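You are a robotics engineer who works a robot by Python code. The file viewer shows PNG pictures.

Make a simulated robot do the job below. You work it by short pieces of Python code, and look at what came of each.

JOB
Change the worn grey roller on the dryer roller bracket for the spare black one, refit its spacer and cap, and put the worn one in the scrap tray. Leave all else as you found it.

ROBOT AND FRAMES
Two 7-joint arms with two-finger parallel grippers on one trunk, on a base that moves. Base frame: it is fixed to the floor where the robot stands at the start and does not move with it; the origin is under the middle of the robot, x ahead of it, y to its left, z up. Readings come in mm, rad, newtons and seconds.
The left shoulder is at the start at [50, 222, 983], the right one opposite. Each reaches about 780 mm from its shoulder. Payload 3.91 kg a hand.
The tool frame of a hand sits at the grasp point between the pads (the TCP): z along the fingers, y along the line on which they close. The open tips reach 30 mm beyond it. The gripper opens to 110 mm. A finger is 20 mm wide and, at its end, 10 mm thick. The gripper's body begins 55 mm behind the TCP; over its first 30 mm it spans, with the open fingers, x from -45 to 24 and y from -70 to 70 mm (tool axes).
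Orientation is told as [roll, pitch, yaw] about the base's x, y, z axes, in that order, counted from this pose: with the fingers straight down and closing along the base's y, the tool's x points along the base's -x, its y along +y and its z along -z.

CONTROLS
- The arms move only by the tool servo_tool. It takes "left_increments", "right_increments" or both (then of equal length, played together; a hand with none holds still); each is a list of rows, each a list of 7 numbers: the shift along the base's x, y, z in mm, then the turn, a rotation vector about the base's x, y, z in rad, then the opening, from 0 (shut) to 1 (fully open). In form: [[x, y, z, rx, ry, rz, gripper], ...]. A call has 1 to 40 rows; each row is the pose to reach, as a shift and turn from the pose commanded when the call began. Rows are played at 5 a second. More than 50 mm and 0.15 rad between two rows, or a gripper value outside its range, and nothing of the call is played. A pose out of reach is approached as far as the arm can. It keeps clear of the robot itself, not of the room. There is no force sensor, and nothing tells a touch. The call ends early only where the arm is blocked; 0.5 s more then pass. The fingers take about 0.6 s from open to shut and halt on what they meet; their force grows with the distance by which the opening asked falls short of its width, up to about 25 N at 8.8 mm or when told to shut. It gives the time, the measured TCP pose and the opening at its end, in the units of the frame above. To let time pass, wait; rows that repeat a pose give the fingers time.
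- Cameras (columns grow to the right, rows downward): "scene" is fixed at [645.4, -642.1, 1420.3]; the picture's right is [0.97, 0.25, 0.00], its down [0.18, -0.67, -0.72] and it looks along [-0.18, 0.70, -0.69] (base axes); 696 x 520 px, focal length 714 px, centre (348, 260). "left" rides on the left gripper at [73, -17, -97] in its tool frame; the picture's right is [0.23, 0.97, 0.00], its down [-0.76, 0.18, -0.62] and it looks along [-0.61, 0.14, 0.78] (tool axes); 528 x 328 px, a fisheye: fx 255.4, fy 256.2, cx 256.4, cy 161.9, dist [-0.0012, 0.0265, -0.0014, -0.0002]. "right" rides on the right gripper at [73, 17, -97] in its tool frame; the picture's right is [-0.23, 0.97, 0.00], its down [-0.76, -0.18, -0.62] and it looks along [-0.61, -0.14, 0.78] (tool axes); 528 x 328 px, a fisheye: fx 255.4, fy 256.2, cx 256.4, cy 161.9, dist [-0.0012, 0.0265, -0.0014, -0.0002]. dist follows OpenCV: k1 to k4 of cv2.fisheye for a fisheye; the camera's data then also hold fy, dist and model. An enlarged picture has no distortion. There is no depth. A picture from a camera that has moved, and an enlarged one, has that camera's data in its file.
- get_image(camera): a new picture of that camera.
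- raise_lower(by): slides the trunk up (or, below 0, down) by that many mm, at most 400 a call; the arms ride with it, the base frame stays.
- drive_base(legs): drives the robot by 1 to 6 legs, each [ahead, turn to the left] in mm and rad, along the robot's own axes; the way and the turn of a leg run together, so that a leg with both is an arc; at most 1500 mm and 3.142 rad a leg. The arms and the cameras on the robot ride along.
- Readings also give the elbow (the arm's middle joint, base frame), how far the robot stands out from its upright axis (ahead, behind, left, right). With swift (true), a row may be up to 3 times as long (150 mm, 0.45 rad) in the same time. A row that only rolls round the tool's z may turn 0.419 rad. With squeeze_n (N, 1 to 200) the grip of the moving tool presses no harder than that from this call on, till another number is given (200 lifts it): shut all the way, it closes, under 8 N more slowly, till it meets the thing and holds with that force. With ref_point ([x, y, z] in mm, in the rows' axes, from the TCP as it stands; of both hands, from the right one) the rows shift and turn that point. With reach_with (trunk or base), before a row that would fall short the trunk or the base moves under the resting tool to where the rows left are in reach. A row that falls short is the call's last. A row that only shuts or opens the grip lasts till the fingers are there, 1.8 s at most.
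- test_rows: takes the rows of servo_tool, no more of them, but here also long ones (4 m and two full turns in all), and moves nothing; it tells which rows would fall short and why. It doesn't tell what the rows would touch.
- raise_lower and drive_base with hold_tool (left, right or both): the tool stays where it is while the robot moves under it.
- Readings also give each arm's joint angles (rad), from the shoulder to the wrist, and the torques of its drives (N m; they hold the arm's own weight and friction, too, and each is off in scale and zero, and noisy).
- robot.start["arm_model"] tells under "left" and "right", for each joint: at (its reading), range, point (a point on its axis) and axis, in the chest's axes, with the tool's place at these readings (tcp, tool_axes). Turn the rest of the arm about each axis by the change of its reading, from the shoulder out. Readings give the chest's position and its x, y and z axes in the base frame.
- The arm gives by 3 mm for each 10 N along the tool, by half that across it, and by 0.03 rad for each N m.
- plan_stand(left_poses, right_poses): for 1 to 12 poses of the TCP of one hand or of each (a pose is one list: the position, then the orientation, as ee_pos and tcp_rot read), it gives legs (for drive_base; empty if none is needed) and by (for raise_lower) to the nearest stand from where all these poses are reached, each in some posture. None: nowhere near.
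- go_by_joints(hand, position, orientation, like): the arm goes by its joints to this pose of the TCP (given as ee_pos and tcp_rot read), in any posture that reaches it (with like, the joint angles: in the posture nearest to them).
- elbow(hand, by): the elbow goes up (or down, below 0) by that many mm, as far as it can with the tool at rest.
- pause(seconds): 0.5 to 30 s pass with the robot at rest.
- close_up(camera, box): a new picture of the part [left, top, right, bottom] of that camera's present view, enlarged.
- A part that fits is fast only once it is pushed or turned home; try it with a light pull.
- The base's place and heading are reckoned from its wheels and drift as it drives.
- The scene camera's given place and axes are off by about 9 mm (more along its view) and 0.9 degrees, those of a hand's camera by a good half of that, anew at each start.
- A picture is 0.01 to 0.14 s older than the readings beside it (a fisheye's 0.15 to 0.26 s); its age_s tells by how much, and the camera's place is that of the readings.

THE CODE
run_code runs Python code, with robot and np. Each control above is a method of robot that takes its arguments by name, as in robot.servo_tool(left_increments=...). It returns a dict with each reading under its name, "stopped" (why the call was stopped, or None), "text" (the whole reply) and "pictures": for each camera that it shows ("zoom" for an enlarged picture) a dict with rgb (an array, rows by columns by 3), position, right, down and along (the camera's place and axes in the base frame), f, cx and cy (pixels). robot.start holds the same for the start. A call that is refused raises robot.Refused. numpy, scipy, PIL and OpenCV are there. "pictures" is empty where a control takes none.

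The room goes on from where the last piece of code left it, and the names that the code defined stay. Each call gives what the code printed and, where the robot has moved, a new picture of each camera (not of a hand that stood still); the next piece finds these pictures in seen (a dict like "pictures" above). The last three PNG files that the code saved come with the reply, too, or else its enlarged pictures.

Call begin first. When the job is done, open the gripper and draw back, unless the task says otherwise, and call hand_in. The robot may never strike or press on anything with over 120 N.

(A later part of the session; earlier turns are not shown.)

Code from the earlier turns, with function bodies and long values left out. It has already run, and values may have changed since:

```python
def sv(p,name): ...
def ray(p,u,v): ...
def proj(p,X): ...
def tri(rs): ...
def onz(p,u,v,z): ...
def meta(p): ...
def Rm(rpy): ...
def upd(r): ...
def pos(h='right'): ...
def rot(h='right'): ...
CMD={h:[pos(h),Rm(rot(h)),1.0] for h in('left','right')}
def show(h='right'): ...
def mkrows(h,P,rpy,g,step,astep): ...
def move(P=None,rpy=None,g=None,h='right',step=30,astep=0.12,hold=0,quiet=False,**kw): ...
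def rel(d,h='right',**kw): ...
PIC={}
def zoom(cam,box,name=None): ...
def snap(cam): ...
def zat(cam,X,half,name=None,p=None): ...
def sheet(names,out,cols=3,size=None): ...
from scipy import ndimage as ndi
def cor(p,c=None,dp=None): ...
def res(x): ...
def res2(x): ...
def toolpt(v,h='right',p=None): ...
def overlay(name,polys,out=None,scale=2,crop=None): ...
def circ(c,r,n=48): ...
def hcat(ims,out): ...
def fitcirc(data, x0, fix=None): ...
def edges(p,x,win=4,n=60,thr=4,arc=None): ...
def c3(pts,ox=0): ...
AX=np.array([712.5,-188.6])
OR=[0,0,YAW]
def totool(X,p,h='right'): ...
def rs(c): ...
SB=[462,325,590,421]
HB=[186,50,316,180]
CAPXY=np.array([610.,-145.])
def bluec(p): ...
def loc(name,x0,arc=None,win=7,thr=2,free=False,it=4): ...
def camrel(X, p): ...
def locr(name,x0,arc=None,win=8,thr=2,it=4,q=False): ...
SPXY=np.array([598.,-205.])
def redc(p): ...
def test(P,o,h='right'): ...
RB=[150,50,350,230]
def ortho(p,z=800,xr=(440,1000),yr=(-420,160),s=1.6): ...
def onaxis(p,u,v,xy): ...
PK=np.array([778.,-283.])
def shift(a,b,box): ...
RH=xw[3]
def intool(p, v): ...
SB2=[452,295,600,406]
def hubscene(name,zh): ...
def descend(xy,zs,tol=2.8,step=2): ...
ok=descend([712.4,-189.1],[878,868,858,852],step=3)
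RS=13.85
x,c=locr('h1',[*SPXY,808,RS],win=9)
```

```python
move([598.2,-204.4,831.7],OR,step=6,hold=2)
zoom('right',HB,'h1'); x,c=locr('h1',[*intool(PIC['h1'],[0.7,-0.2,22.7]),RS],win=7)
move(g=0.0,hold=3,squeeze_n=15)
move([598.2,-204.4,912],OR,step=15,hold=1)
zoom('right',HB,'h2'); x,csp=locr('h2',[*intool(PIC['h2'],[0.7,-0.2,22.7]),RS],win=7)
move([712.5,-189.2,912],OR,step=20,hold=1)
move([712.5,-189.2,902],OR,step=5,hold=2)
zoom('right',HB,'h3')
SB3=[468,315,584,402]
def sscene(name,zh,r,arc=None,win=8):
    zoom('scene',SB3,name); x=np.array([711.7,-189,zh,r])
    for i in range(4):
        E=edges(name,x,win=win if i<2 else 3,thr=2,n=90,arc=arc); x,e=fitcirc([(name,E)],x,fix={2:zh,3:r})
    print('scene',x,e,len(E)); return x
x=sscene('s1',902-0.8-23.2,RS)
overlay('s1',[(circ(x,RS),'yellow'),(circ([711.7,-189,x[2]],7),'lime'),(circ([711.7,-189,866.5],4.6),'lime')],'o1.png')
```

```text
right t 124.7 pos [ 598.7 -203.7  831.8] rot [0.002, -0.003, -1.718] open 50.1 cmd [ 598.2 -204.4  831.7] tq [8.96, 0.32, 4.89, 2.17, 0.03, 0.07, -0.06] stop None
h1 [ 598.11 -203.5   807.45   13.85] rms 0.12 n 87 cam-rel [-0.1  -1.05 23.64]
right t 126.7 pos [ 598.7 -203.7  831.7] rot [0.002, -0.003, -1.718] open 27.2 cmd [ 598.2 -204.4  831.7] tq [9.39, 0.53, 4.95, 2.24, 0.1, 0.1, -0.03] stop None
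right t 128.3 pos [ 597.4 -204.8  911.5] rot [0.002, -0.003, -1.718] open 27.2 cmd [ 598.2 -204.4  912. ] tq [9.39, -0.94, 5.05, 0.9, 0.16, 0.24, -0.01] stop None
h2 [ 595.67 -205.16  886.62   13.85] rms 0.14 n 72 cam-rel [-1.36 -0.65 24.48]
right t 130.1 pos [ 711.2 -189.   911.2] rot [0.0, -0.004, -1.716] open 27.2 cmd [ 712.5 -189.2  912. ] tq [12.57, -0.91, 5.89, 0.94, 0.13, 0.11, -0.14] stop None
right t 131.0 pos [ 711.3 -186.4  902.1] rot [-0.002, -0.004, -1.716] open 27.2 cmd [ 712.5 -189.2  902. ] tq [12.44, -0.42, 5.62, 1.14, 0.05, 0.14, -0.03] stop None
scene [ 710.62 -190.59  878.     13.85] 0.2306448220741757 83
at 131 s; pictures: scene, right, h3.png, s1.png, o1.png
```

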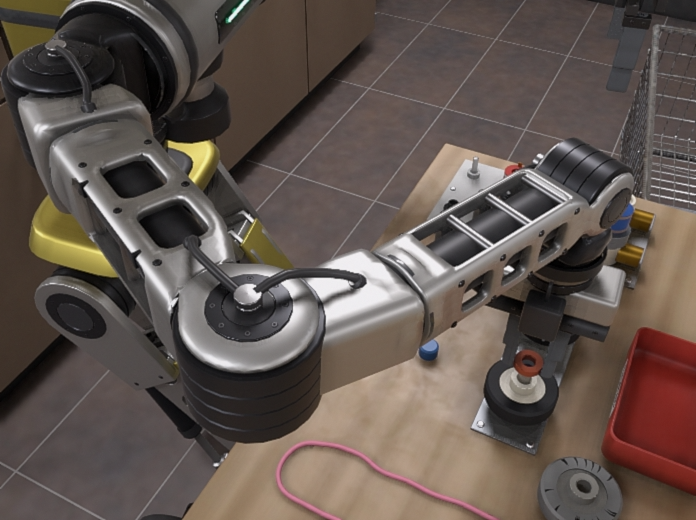

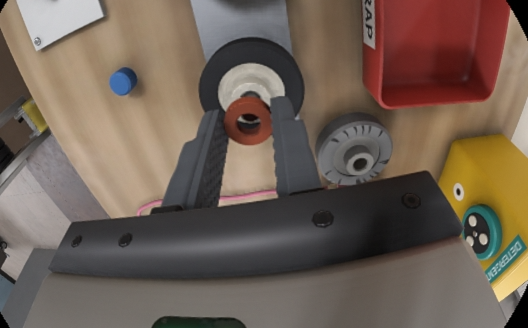

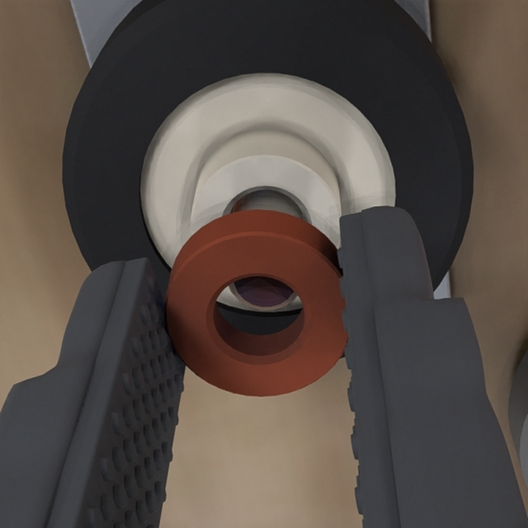

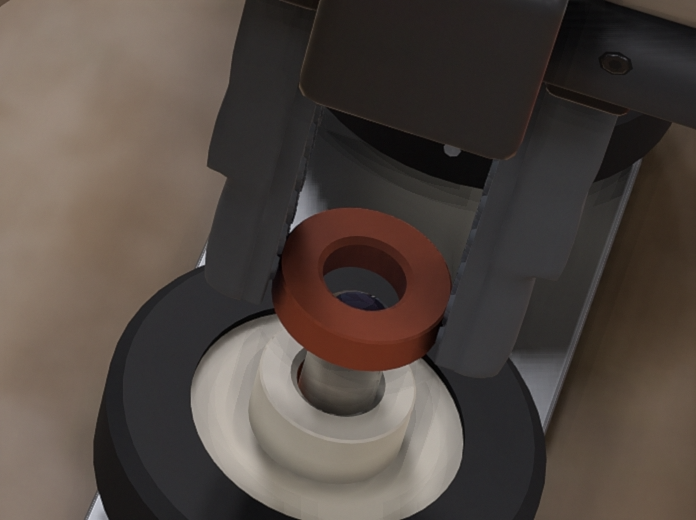

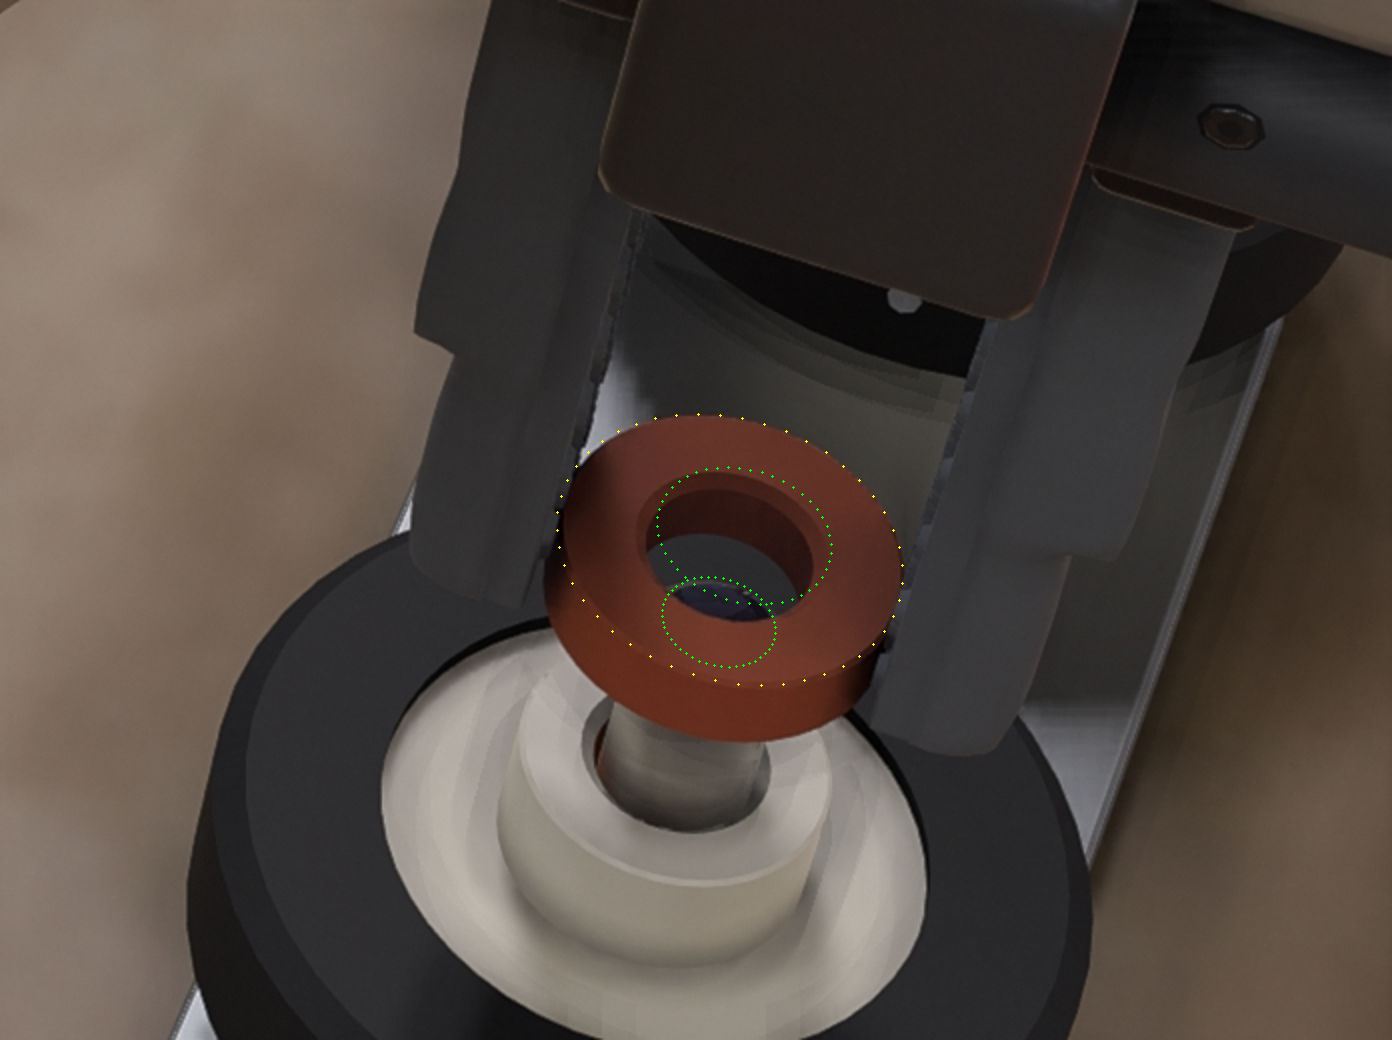

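```python
move([713.4,-188.2,901],OR,step=5,hold=2)
zoom('right',HB,'h3')
x=sscene('s1',901-0.8-23.6,RS)
p=PIC['h3']
xs=loc('h3',[*intool(p,[-0.5,-0.5,23.6]),RS],win=5)
xt=loc('h3',[*intool(p,[0,0,61.8]),23.05],arc=(0.1,1),win=10)
print('hand: spacer - axis',xs[:2]-xt[:2])
```

```text
right t 131.7 pos [ 712.1 -187.6  900.9] rot [-0.002, -0.004, -1.716] open 27.2 cmd [ 713.4 -188.2  901. ] tq [12.67, -0.47, 5.56, 1.06, 0.08, 0.14, -0.05] stop None
scene [ 711.73 -190.07  876.6    13.85] 0.24665769907784282 87
h3 [ 710.46 -188.21  876.97   13.85] rms 0.19 n 51 cam-rel [-0.66 -0.41 23.6 ]
h3 [ 710.11 -188.26  838.77   23.05] rms 0.04 n 28 cam-rel [-0.6  -0.66 61.8 ]
hand: spacer - axis [0.35 0.04]
at 132 s; pictures: scene, h3.png, s1.png
```

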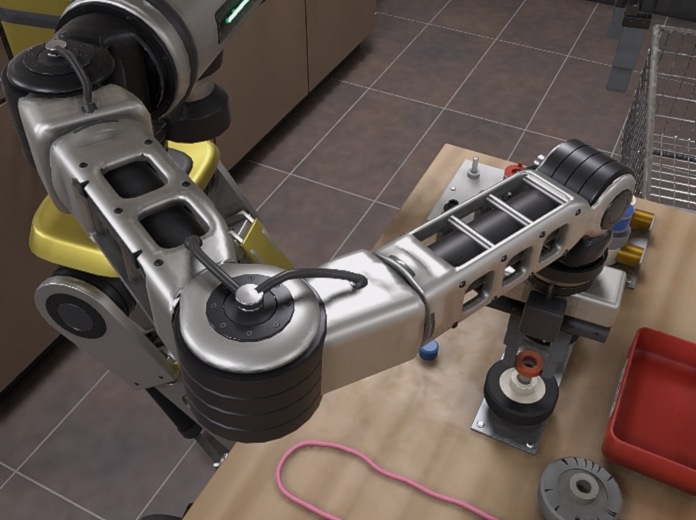

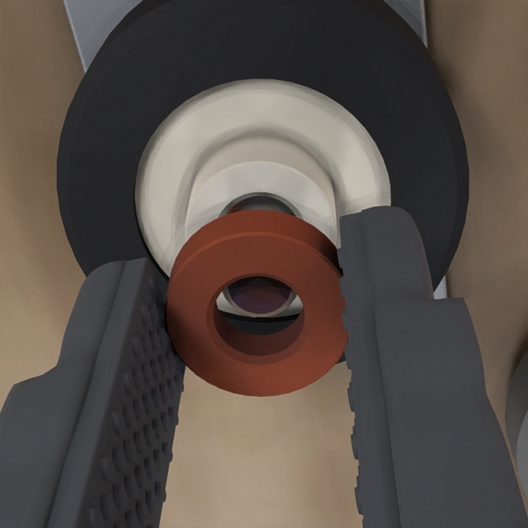

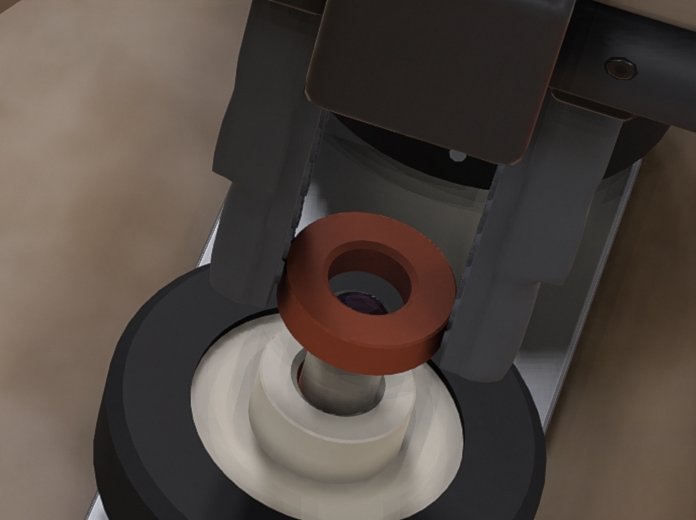

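```python
XY=[713.2,-187.9]
ok=descend(XY,[898,895.5,893,890])
zoom('scene',SB3,'s1')
if ok: ok=descend(XY,[884,881.5,880,879],step=3)
zoom('scene',SB,'s2'); zoom('right',HB,'h1')
```

```text
right t 132.6 pos [ 711.6 -186.8  897.2] rot [-0.002, -0.004, -1.716] open 27.2 cmd [ 713.2 -187.9  898. ] tq [12.43, -0.47, 5.69, 0.88, 0.01, 0.07, -0.05] stop None
right t 133.3 pos [ 713.  -186.6  895.2] rot [0.0, -0.004, -1.716] open 27.2 cmd [ 713.2 -187.9  895.5] tq [11.8, -0.82, 5.18, 1.1, 0.07, 0.04, -0.04] stop None
right t 134.0 pos [ 712.5 -187.1  891.8] rot [-0.002, -0.004, -1.716] open 27.2 cmd [ 713.2 -187.9  893. ] tq [12.1, -0.58, 5.41, 1.27, 0.07, -0.08, -0.04] stop None
right t 134.7 pos [ 714.3 -187.2  890.8] rot [-0.002, -0.004, -1.716] open 27.2 cmd [ 713.2 -187.9  890. ] tq [12.47, -0.81, 5.6, 1.17, 0.11, 0.09, -0.04] stop None
right t 135.5 pos [ 712.9 -187.   882.7] rot [-0.002, -0.004, -1.716] open 27.2 cmd [ 713.2 -187.9  884. ] tq [12.31, -0.68, 5.49, 1.14, 0.0, 0.07, -0.09] stop None
right t 136.0 pos [ 713.2 -188.   881.2] rot [-0.002, -0.004, -1.716] open 27.2 cmd [ 713.2 -187.9  881.5] tq [12.44, -0.68, 5.55, 1.34, 0.03, 0.03, -0.04] stop None
right t 136.4 pos [ 713.2 -188.   881. ] rot [0.0, -0.004, -1.716] open 27.2 cmd [ 713.2 -187.9  880. ] tq [11.9, -0.09, 5.15, 1.69, 0.1, 0.09, -0.04] stop None
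right t 136.9 pos [ 713.2 -188.   881. ] rot [0.002, -0.002, -1.716] open 27.2 cmd [ 713.2 -187.9  879. ] tq [11.0, -0.34, 4.43, 1.28, 0.11, 0.05, -0.02] stop None
at 137 s; pictures: scene, right, s1.png, s2.png, h1.png
```

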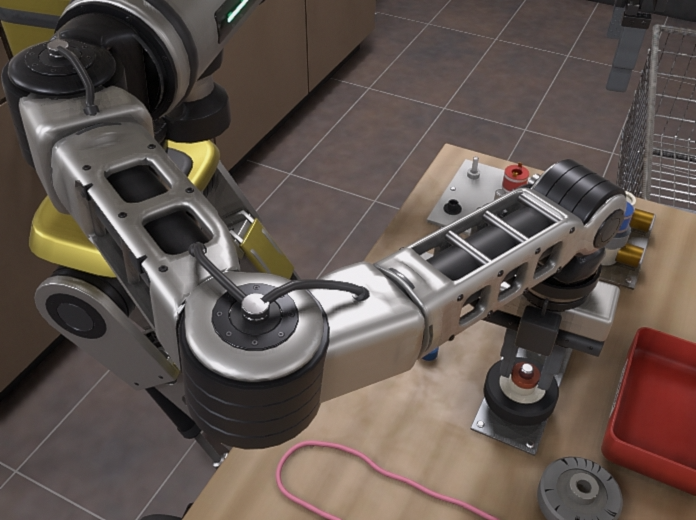

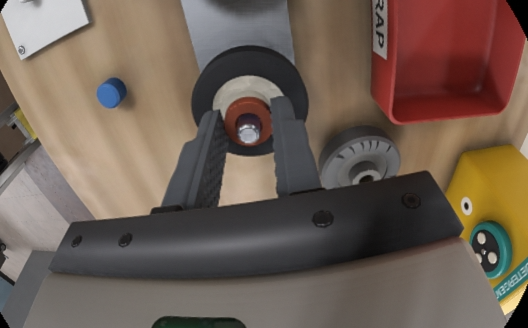

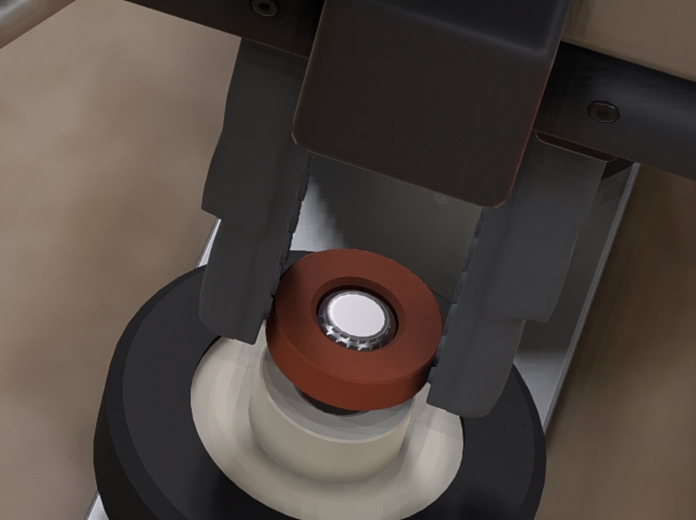

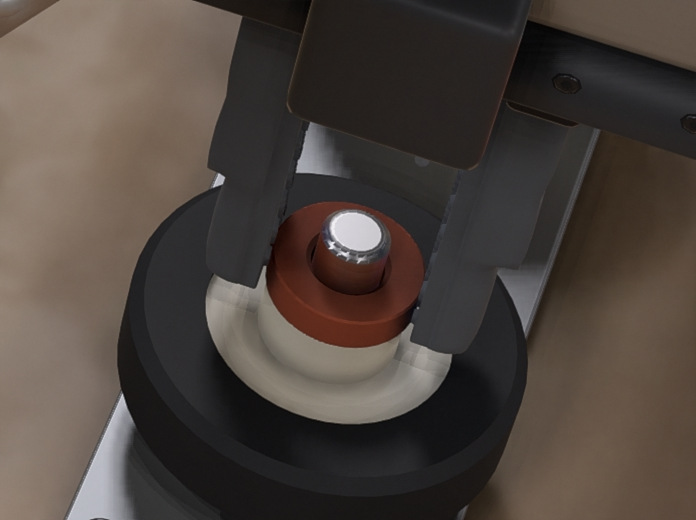

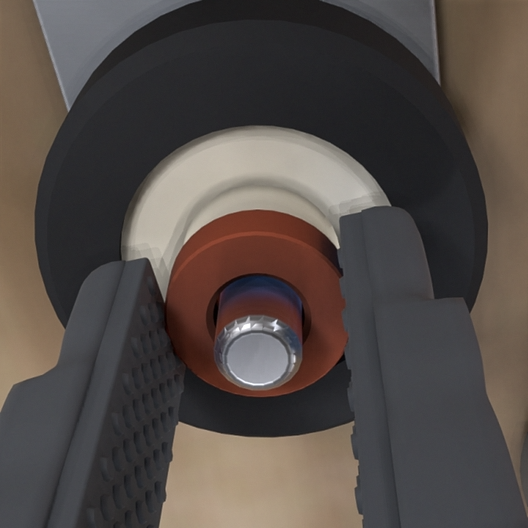

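```python
move([713.0,-188.3,880.3],OR)
move(g=0.33,hold=2)
move(g=0.42,hold=1)
move([713.0,-188.3,915],OR,step=10,hold=1)
zoom('scene',SB,'s1')
move([*CAPXY,915],OR,step=25)
move([*CAPXY,855],OR,step=15,hold=2)
zoom('right',HB,'h1')
def capfit(n,v):
    p=PIC[n]; b=loc(n,[*intool(p,v),10.8],arc=(0.35,1),win=9); return b
capfit('capin',[0.6,-0.5,32.6]); x=capfit('h1',[0.6,-0.5,pos()[2]-800])
move([610.2,-145,832.3],OR,step=6,hold=2)
zoom('right',HB,'h2'); x=capfit('h2',[0.6,-0.5,32.3])
overlay('h2',[(circ(x,10.8),'lime'),(circ(x+[0,0,15,0],8.9),'lime')],'o1.png')
```

```text
right t 137.3 pos [ 713.2 -188.   881. ] rot [0.0, -0.002, -1.716] open 27.2 cmd [ 713.  -188.3  880.3] tq [12.39, -0.48, 4.88, 1.54, 0.22, 0.2, -0.04] stop None
right t 138.3 pos [ 712.9 -188.2  879.8] rot [0.0, -0.004, -1.716] open 36.1 cmd [ 713.  -188.3  880.3] tq [13.05, -0.88, 5.86, 1.27, 0.06, 0.13, -0.06] stop None
right t 139.1 pos [ 712.9 -188.2  879.9] rot [0.0, -0.004, -1.716] open 45.9 cmd [ 713.  -188.3  880.3] tq [12.73, 0.0, 5.62, 1.2, 0.04, 0.16, -0.05] stop None
right t 140.4 pos [ 712.2 -188.6  914.2] rot [0.0, -0.004, -1.716] open 45.9 cmd [ 713.  -188.3  915. ] tq [13.04, -0.81, 5.86, 1.06, 0.16, 0.22, -0.08] stop None
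right t 141.9 pos [ 611.1 -147.   914.7] rot [0.002, -0.004, -1.716] open 45.9 cmd [ 610. -145.  915.] tq [10.17, -0.72, 5.15, 0.93, 0.15, 0.17, -0.09] stop None
right t 143.2 pos [ 610.5 -144.2  852.4] rot [0.0, -0.004, -1.716] open 45.9 cmd [ 610. -145.  855.] tq [10.58, -0.72, 5.16, 1.81, 0.0, 0.04, 0.01] stop None
capin [ 709.75 -187.05  898.26   10.8 ] rms 0.10 n 21 cam-rel [ 0.65 -0.56 32.6 ]
h1 [ 608.71 -143.73  800.43   10.8 ] rms 0.05 n 22 cam-rel [ 0.98 -0.95 52.41]
right t 144.5 pos [ 610.3 -146.   832.8] rot [0.0, -0.004, -1.716] open 45.9 cmd [ 610.2 -145.   832.3] tq [11.08, 0.51, 5.18, 2.32, 0.09, 0.19, -0.05] stop None
h2 [ 608.35 -144.55  798.89   10.8 ] rms 0.07 n 22 cam-rel [ 1.28 -0.36 32.3 ]
at 145 s; pictures: scene, right, h1.png, h2.png, o1.png
```

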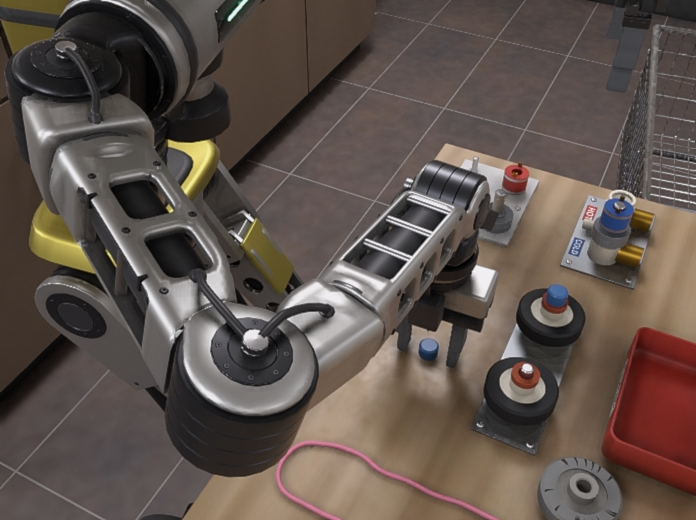

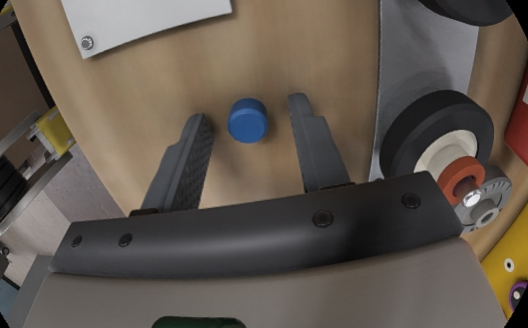

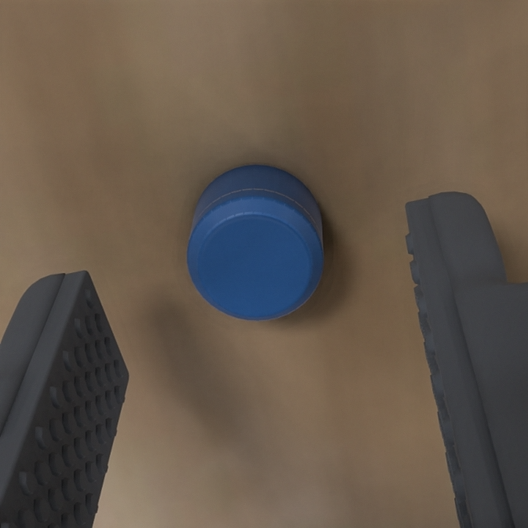

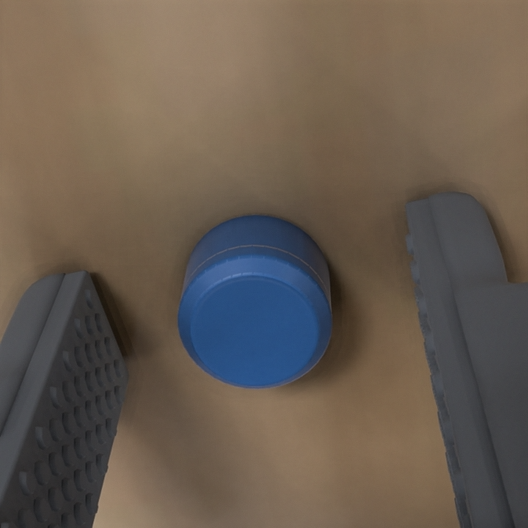

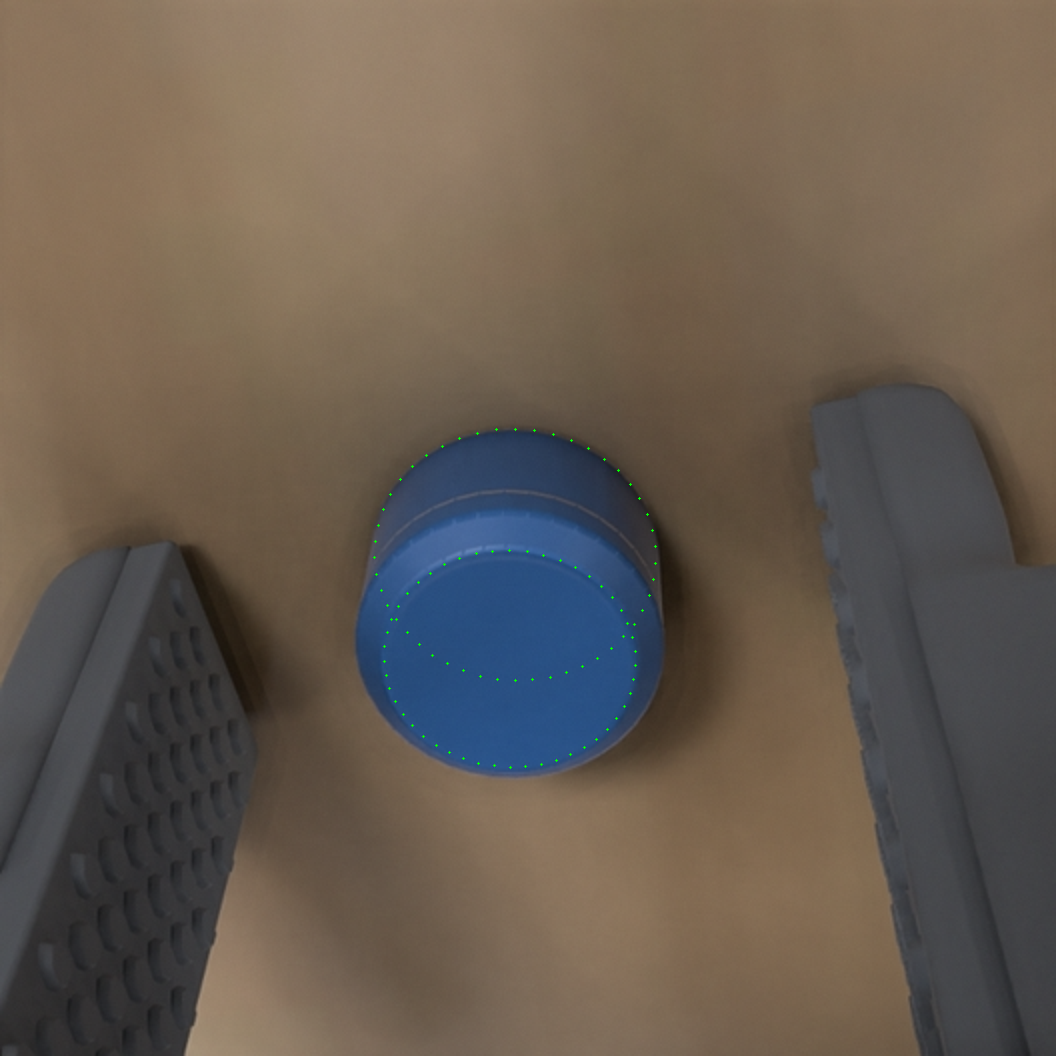

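```python
move([610.2,-144.6,832.3],OR,hold=1)
move(g=0.0,hold=3,squeeze_n=25)
move([610.2,-144.6,915],OR,step=15,hold=1)
move([712.8,-189.0,915],OR,step=20,hold=1)
move([712.8,-189.0,903],OR,step=5,hold=2)
def capcheck():
    zoom('right',HB,'h3'); p=PIC['h3']
    xs=loc('h3',[*intool(p,[0.6,-0.5,32.4]),10.8],arc=(0.35,1),win=6)
    xt=loc('h3',[*intool(p,[0,0,CMD['right'][0][2]-0.6-838.7]),23.05],arc=(0.1,1),win=10)
    print('hand: cap - axis',xs[:2]-xt[:2])
    x=sscene('s1',CMD['right'][0][2]-0.6-32.4+15,8.9,win=6)
    overlay('s1',[(circ(x,8.9),'yellow'),(circ([711.7,-189,x[2]],8.9),'lime')],'o1.png')
capcheck()
```

```text
right t 145.0 pos [ 610.3 -144.1  832.5] rot [0.0, -0.004, -1.716] open 45.9 cmd [ 610.2 -144.6  832.3] tq [10.4, -0.36, 5.08, 2.15, 0.05, 0.15, -0.02] stop None
right t 146.4 pos [ 610.2 -144.1  832.5] rot [0.0, -0.004, -1.716] open 21.1 cmd [ 610.2 -144.6  832.3] tq [10.88, 0.18, 5.13, 2.29, 0.08, 0.14, -0.06] stop None
right t 148.1 pos [ 608.5 -143.8  915.6] rot [0.0, -0.002, -1.716] open 21.1 cmd [ 610.2 -144.6  915. ] tq [11.2, -1.2, 5.2, 1.27, 0.19, 0.25, -0.02] stop None
right t 149.8 pos [ 712.6 -187.1  914.3] rot [0.0, -0.002, -1.716] open 21.1 cmd [ 712.8 -189.   915. ] tq [13.28, 0.29, 5.49, 1.6, 0.02, 0.08, -0.02] stop None
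right t 150.8 pos [ 713.  -188.2  903.4] rot [0.0, -0.004, -1.716] open 21.1 cmd [ 712.8 -189.   903. ] tq [12.68, -0.48, 5.79, 1.11, 0.1, 0.17, 0.03] stop None
h3 [ 711.88 -189.4   870.39   10.8 ] rms 0.05 n 20 cam-rel [-0.15 -0.57 32.41]
h3 [ 711.38 -189.2   839.09   23.05] rms 0.08 n 28 cam-rel [ 0.13 -1.13 63.71]
hand: cap - axis [ 0.51 -0.2 ]
scene [ 712.3  -188.61  885.      8.9 ] 0.20108077007313116 79
at 151 s; pictures: scene, right, h3.png, s1.png, o1.png
```

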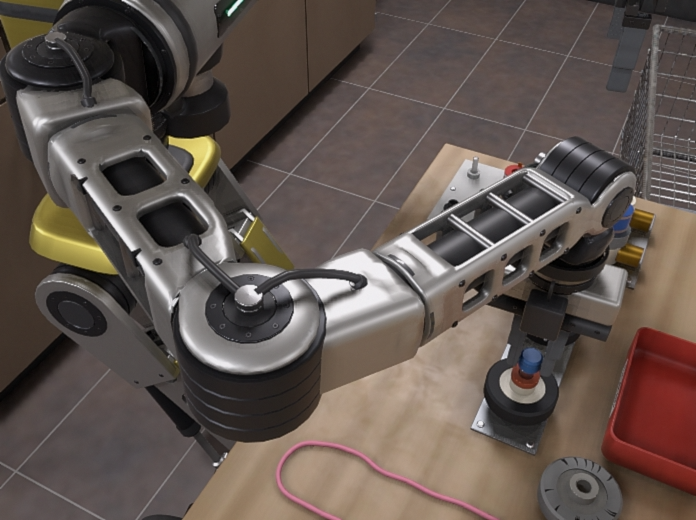

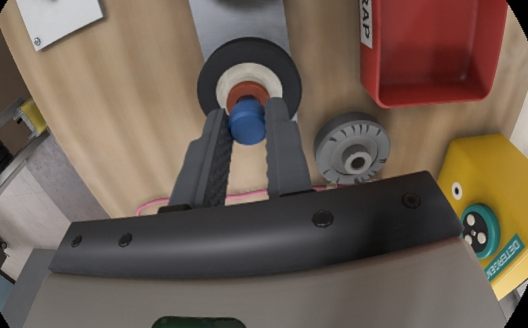

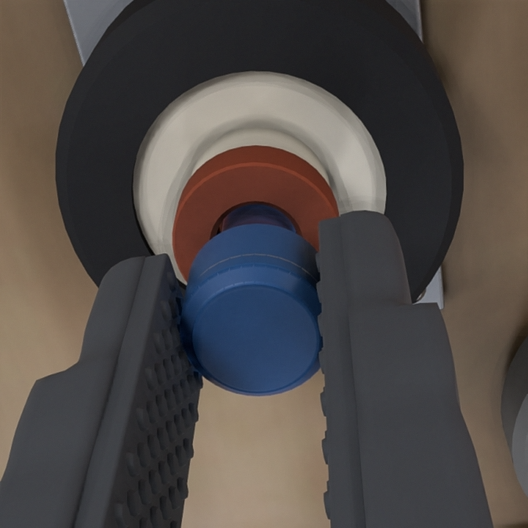

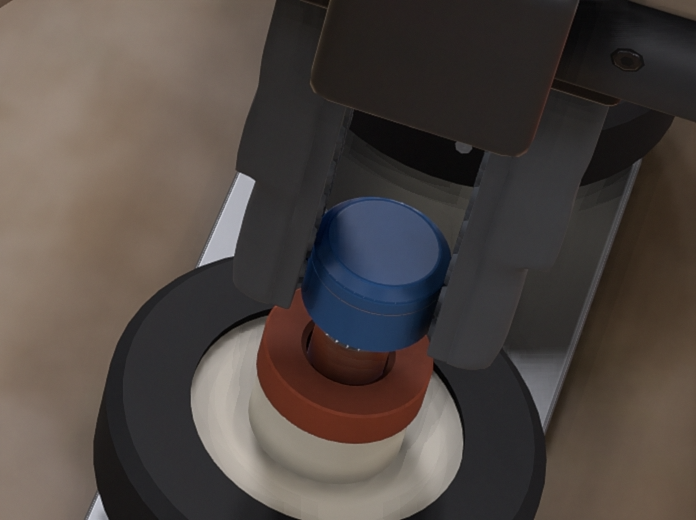

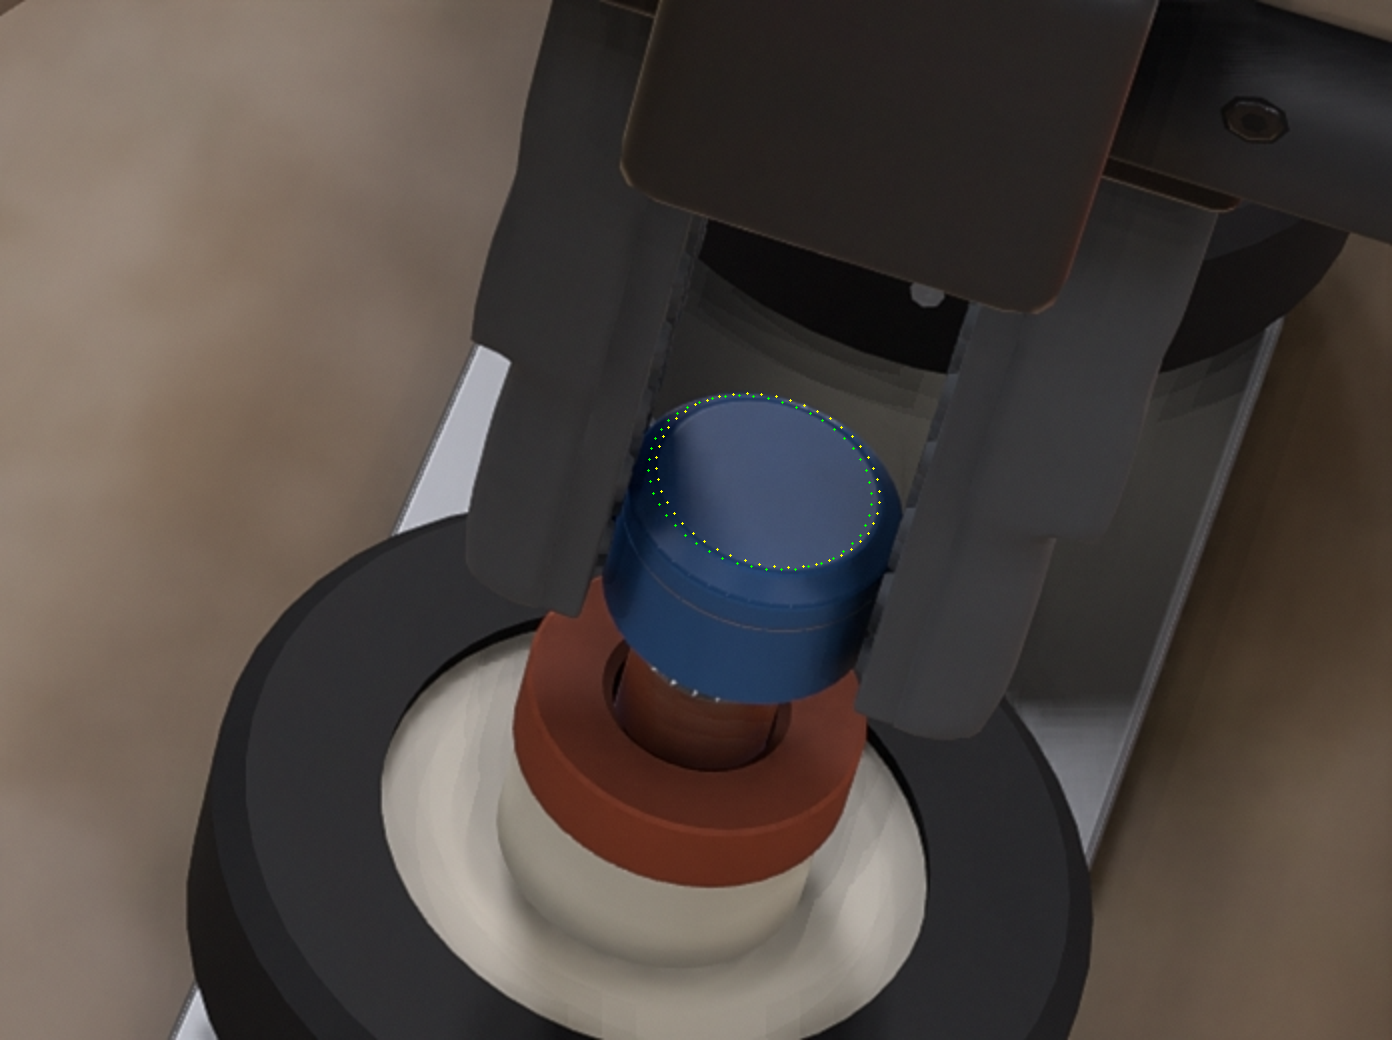

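```python
XY=[712.3,-189.0]
def capz(name='s1'):
    p=zat('scene',[*AX,870],58,name); a=p['rgb'].astype(float); m=(a[...,2]>a[...,0]*1.3)&(a[...,2]>35)
    m[:, :220]=0; m[:,390:]=0
    m=ndi.binary_opening(m,iterations=2)
    L,n=ndi.label(m); k=np.argmax(ndi.sum(m,L,range(1,n+1)))+1; ys,xs=np.nonzero(L==k)
    print('   cap px top',ys.min(),'bottom',ys.max(),'cx %.1f'%xs.mean(),'(seated at the start: 177 / 329)')
for zc in (899,896.5,894,892,890.5,889,887.5,886):
    move([*XY,zc],OR,step=1.5,hold=1); capz()
    if pos()[2]-zc>4: break
zoom('right',HB,'h1')
```

```text
right t 151.7 pos [ 711.3 -188.8  898.7] rot [0.0, -0.004, -1.716] open 21.1 cmd [ 712.3 -189.   899. ] tq [12.11, 0.22, 5.5, 1.43, 0.05, 0.05, -0.1] stop None
   cap px top 138 bottom 294 cx 304.9 (seated at the start: 177 / 329)
right t 152.4 pos [ 712.4 -189.5  896.7] rot [0.0, -0.004, -1.716] open 21.1 cmd [ 712.3 -189.   896.5] tq [12.75, -0.31, 5.83, 1.0, 0.07, 0.12, -0.06] stop None
   cap px top 149 bottom 304 cx 302.2 (seated at the start: 177 / 329)
right t 153.2 pos [ 712.3 -188.3  894.5] rot [0.0, -0.004, -1.716] open 21.1 cmd [ 712.3 -189.   894. ] tq [12.03, -0.07, 5.4, 1.14, 0.24, 0.06, -0.08] stop None
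   cap px top 156 bottom 311 cx 301.2 (seated at the start: 177 / 329)
right t 153.9 pos [ 712.7 -189.4  890.2] rot [0.0, -0.004, -1.716] open 21.1 cmd [ 712.3 -189.   892. ] tq [12.76, -0.51, 5.7, 1.24, 0.09, 0.18, -0.11] stop None
   cap px top 165 bottom 320 cx 299.2 (seated at the start: 177 / 329)
right t 154.6 pos [ 712.  -190.1  889.6] rot [0.002, -0.002, -1.716] open 21.1 cmd [ 712.3 -189.   890.5] tq [11.91, -0.18, 5.46, 1.8, 0.31, 0.35, -0.02] stop None
   cap px top 171 bottom 325 cx 297.2 (seated at the start: 177 / 329)
right t 155.0 pos [ 712.6 -188.7  888.7] rot [0.0, -0.002, -1.716] open 21.1 cmd [ 712.3 -189.   889. ] tq [12.0, -0.66, 5.46, 1.38, 0.11, 0.22, -0.01] stop None
   cap px top 175 bottom 329 cx 296.8 (seated at the start: 177 / 329)
right t 155.5 pos [ 712.6 -188.6  888.6] rot [0.0, -0.004, -1.716] open 21.1 cmd [ 712.3 -189.   887.5] tq [11.81, -0.8, 4.78, 1.14, 0.16, 0.17, -0.04] stop None
   cap px top 175 bottom 329 cx 296.7 (seated at the start: 177 / 329)
right t 156.0 pos [ 712.6 -188.6  888.6] rot [0.0, -0.004, -1.716] open 21.1 cmd [ 712.3 -189.   886. ] tq [9.65, -0.75, 4.13, 0.82, -0.01, -0.15, -0.08] stop None
   cap px top 175 bottom 330 cx 296.6 (seated at the start: 177 / 329)
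at 156 s; pictures: scene, right, s1.png, h1.png
```

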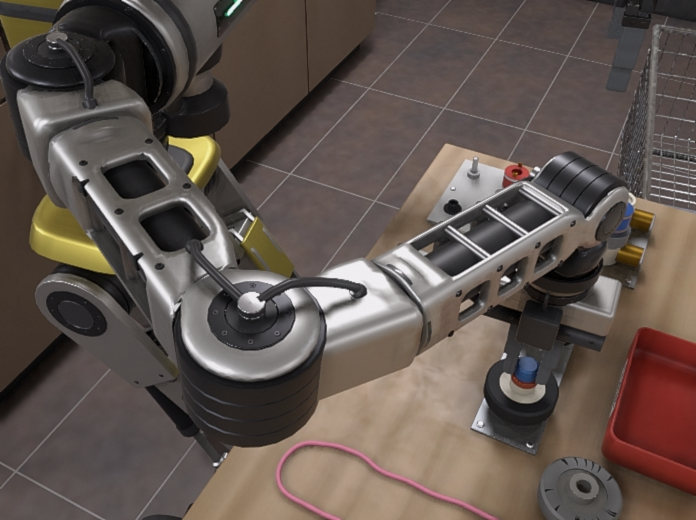

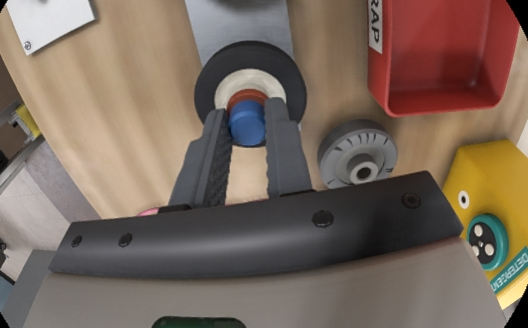

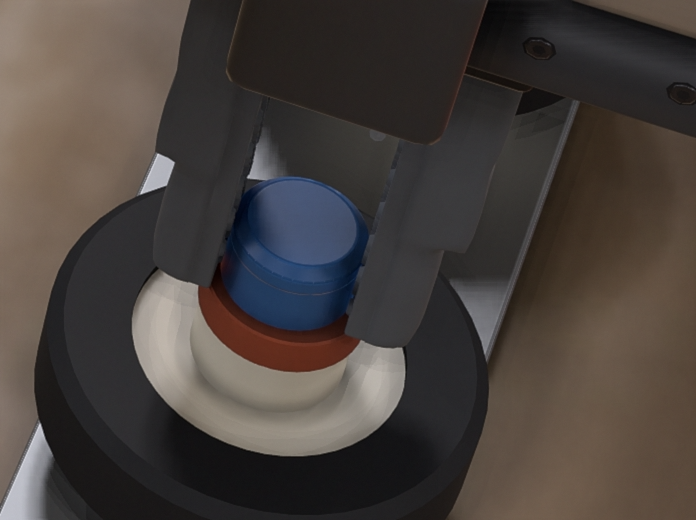

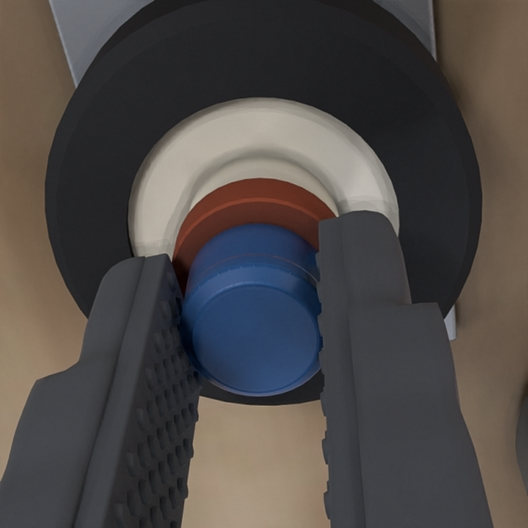

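```python
for zc in (884.5,883,886,889,890.5,891.7):
    move([*XY,zc],OR,step=1.5,hold=2); capz()
```

```text
right t 156.7 pos [ 712.6 -188.6  888.6] rot [0.002, -0.004, -1.716] open 21.1 cmd [ 712.3 -189.   884.5] tq [9.65, -0.82, 3.37, 1.1, 0.02, -0.18, -0.01] stop None
   cap px top 175 bottom 329 cx 296.9 (seated at the start: 177 / 329)
right t 157.4 pos [ 712.7 -188.6  888.6] rot [0.002, -0.004, -1.716] open 21.1 cmd [ 712.3 -189.   883. ] tq [8.51, -1.21, 2.37, 0.9, -0.05, -0.31, -0.05] stop None
   cap px top 175 bottom 329 cx 297.3 (seated at the start: 177 / 329)
right t 158.3 pos [ 712.8 -188.6  888.7] rot [0.002, -0.004, -1.716] open 21.1 cmd [ 712.3 -189.   886. ] tq [9.99, -0.39, 3.82, 1.26, 0.09, -0.17, -0.01] stop None
   cap px top 175 bottom 329 cx 298.7 (seated at the start: 177 / 329)
right t 159.2 pos [ 713.1 -188.7  889. ] rot [0.0, -0.004, -1.716] open 21.1 cmd [ 712.3 -189.   889. ] tq [11.58, -0.74, 4.83, 1.37, 0.15, 0.16, -0.05] stop None
   cap px top 175 bottom 329 cx 300.2 (seated at the start: 177 / 329)
right t 159.9 pos [ 713.1 -188.7  889. ] rot [0.0, -0.004, -1.716] open 21.1 cmd [ 712.3 -189.   890.5] tq [12.46, -0.1, 5.58, 1.35, 0.21, 0.21, -0.03] stop None
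   cap px top 175 bottom 329 cx 299.7 (seated at the start: 177 / 329)
right t 160.6 pos [ 713.1 -188.7  889. ] rot [0.0, -0.004, -1.716] open 21.1 cmd [ 712.3 -189.   891.7] tq [13.73, -0.13, 6.51, 1.47, 0.12, 0.24, -0.07] stop None
   cap px top 175 bottom 329 cx 300.2 (seated at the start: 177 / 329)
at 161 s; pictures: scene, s1.png
```

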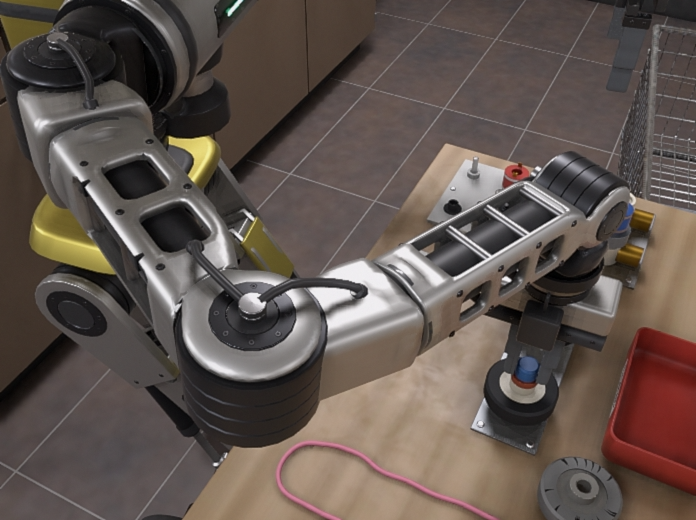

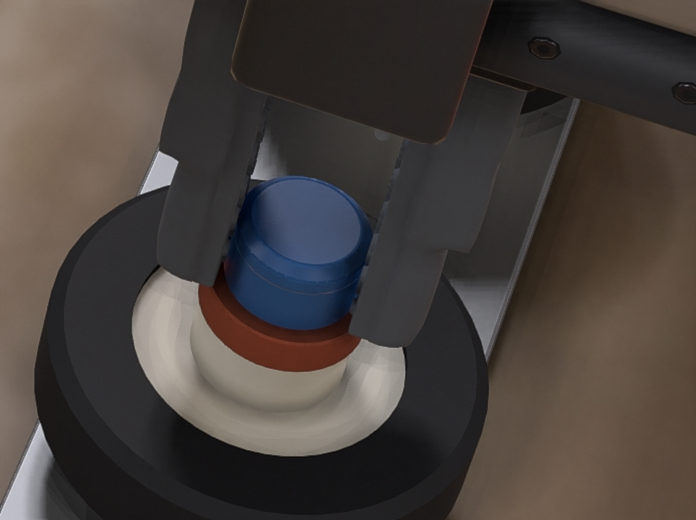

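```python
move([*XY,887.5],OR,step=1.5,hold=2)
move([*XY,889],OR)
move(g=0.28,hold=2)
move(g=0.45,hold=1)
move([*XY,935],OR,step=10,hold=1); capz('s1')
move([*PK,935],OR,step=20,g=0.86)
move([*PK,870],OR,step=15,hold=2)
zoom('right',RB,'h1'); x,c=locr('h1',[*PK,824,23.05],(-0.3,1),win=10)
```

```text
right t 161.7 pos [ 713.1 -188.7  889. ] rot [0.0, -0.004, -1.716] open 21.1 cmd [ 712.3 -189.   887.5] tq [11.68, -0.38, 4.79, 1.17, -0.05, -0.07, -0.01] stop None
right t 162.1 pos [ 713.1 -188.6  889. ] rot [0.0, -0.004, -1.716] open 21.1 cmd [ 712.3 -189.   889. ] tq [12.8, -0.21, 5.24, 1.44, 0.1, 0.14, -0.05] stop None
right t 163.1 pos [ 712.7 -188.3  887.9] rot [0.0, -0.004, -1.716] open 31.1 cmd [ 712.3 -189.   889. ] tq [12.8, 0.15, 5.85, 1.44, 0.07, 0.16, -0.04] stop None
right t 163.9 pos [ 712.7 -188.4  888. ] rot [0.0, -0.004, -1.716] open 49.1 cmd [ 712.3 -189.   889. ] tq [13.04, 0.14, 5.53, 1.33, 0.05, 0.12, -0.04] stop None
right t 165.3 pos [ 712.4 -189.5  935.4] rot [0.0, -0.002, -1.716] open 49.1 cmd [ 712.3 -189.   935. ] tq [12.81, -0.47, 5.56, 0.97, 0.11, 0.22, -0.09] stop None
   cap px top 175 bottom 329 cx 297.9 (seated at the start: 177 / 329)
right t 166.9 pos [ 777.8 -283.5  932.6] rot [-0.002, 0.001, -1.717] open 94.4 cmd [ 778. -283.  935.] tq [14.42, -0.64, 5.34, 1.43, 0.02, 0.04, 0.0] stop None
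right t 168.4 pos [ 778.1 -282.2  869.7] rot [-0.001, -0.004, -1.714] open 94.4 cmd [ 778. -283.  870.] tq [14.24, 0.02, 5.51, 1.45, 0.13, 0.19, -0.04] stop None
h1 [ 776.84 -282.28  822.68   23.05] rms 0.05 n 54 cam-rel [-1.01 -0.6  45.54]
at 168 s; pictures: scene, right, s1.png, h1.png
```

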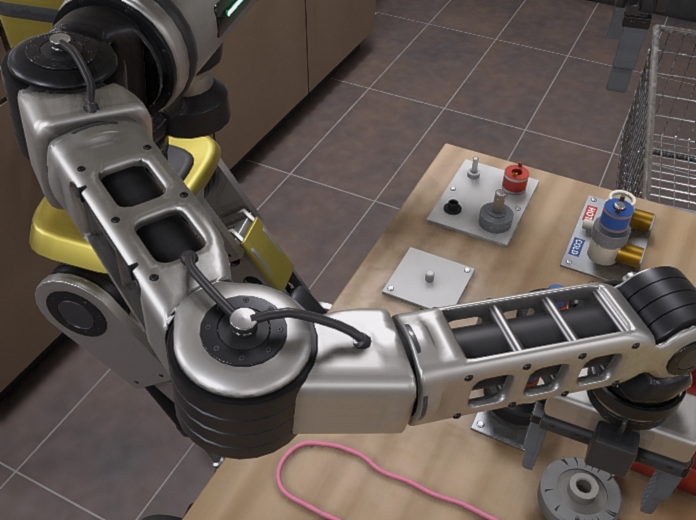

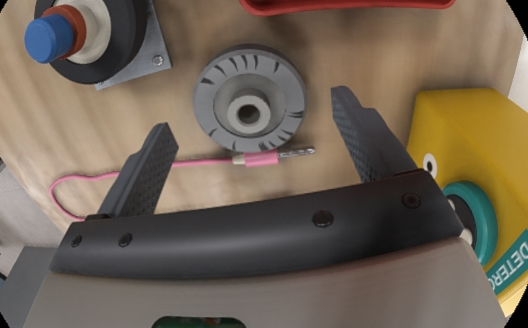

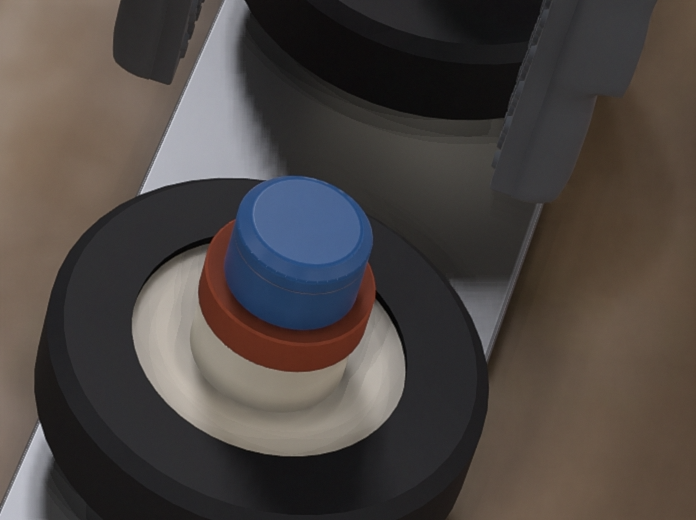

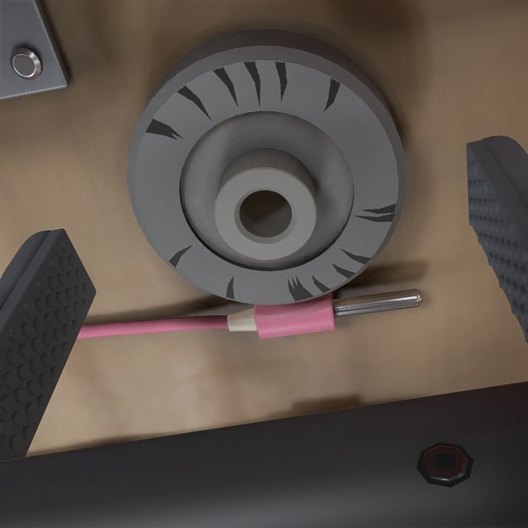

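```python
move([777.9,-283.6,837],OR,step=8,hold=1)
move(g=0.0,hold=3,squeeze_n=25)
move([777.9,-283.6,935],OR,step=15,hold=1)
OT=[0,0,-0.21]
move([800,-230,935],OT,step=20)
move([868,-166,920],OT,step=20,hold=1)
move([868,-166,885],OT,step=12,hold=2)
zoom('right',[100,0,400,230],'h1')
zoom('scene',[540,300,696,500],'s1')
```

```text
right t 169.8 pos [ 776.7 -284.6  836.5] rot [-0.001, -0.004, -1.714] open 94.4 cmd [ 777.9 -283.6  837. ] tq [13.43, 0.16, 5.23, 1.6, 0.06, 0.11, 0.01] stop None
right t 171.0 pos [ 776.6 -284.3  836.3] rot [-0.001, -0.004, -1.714] open 73.1 cmd [ 777.9 -283.6  837. ] tq [13.87, 0.19, 5.07, 1.63, 0.08, 0.13, -0.01] stop None
right t 172.9 pos [ 778.3 -284.5  934.5] rot [-0.001, -0.002, -1.714] open 73.1 cmd [ 777.9 -283.6  935. ] tq [14.2, -0.17, 5.79, 1.25, 0.06, 0.09, -0.07] stop None
right t 175.9 pos [ 799.7 -230.1  935. ] rot [-0.003, 0.0, -0.211] open 73.1 cmd [ 800. -230.  935.] tq [15.21, -0.85, 5.26, 1.45, 0.04, 0.2, -0.02] stop None
right t 177.6 pos [ 868.4 -165.6  920. ] rot [0.0, -0.003, -0.212] open 73.1 cmd [ 868. -166.  920.] tq [17.8, -0.68, 3.37, 1.4, 0.12, 0.23, -0.11] stop None
right t 178.7 pos [ 869.3 -166.7  883.1] rot [0.0, -0.003, -0.214] open 73.1 cmd [ 868. -166.  885.] tq [17.81, -0.41, 3.18, 1.5, 0.18, 0.17, -0.03] stop None
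at 179 s; pictures: scene, right, h1.png, s1.png
```

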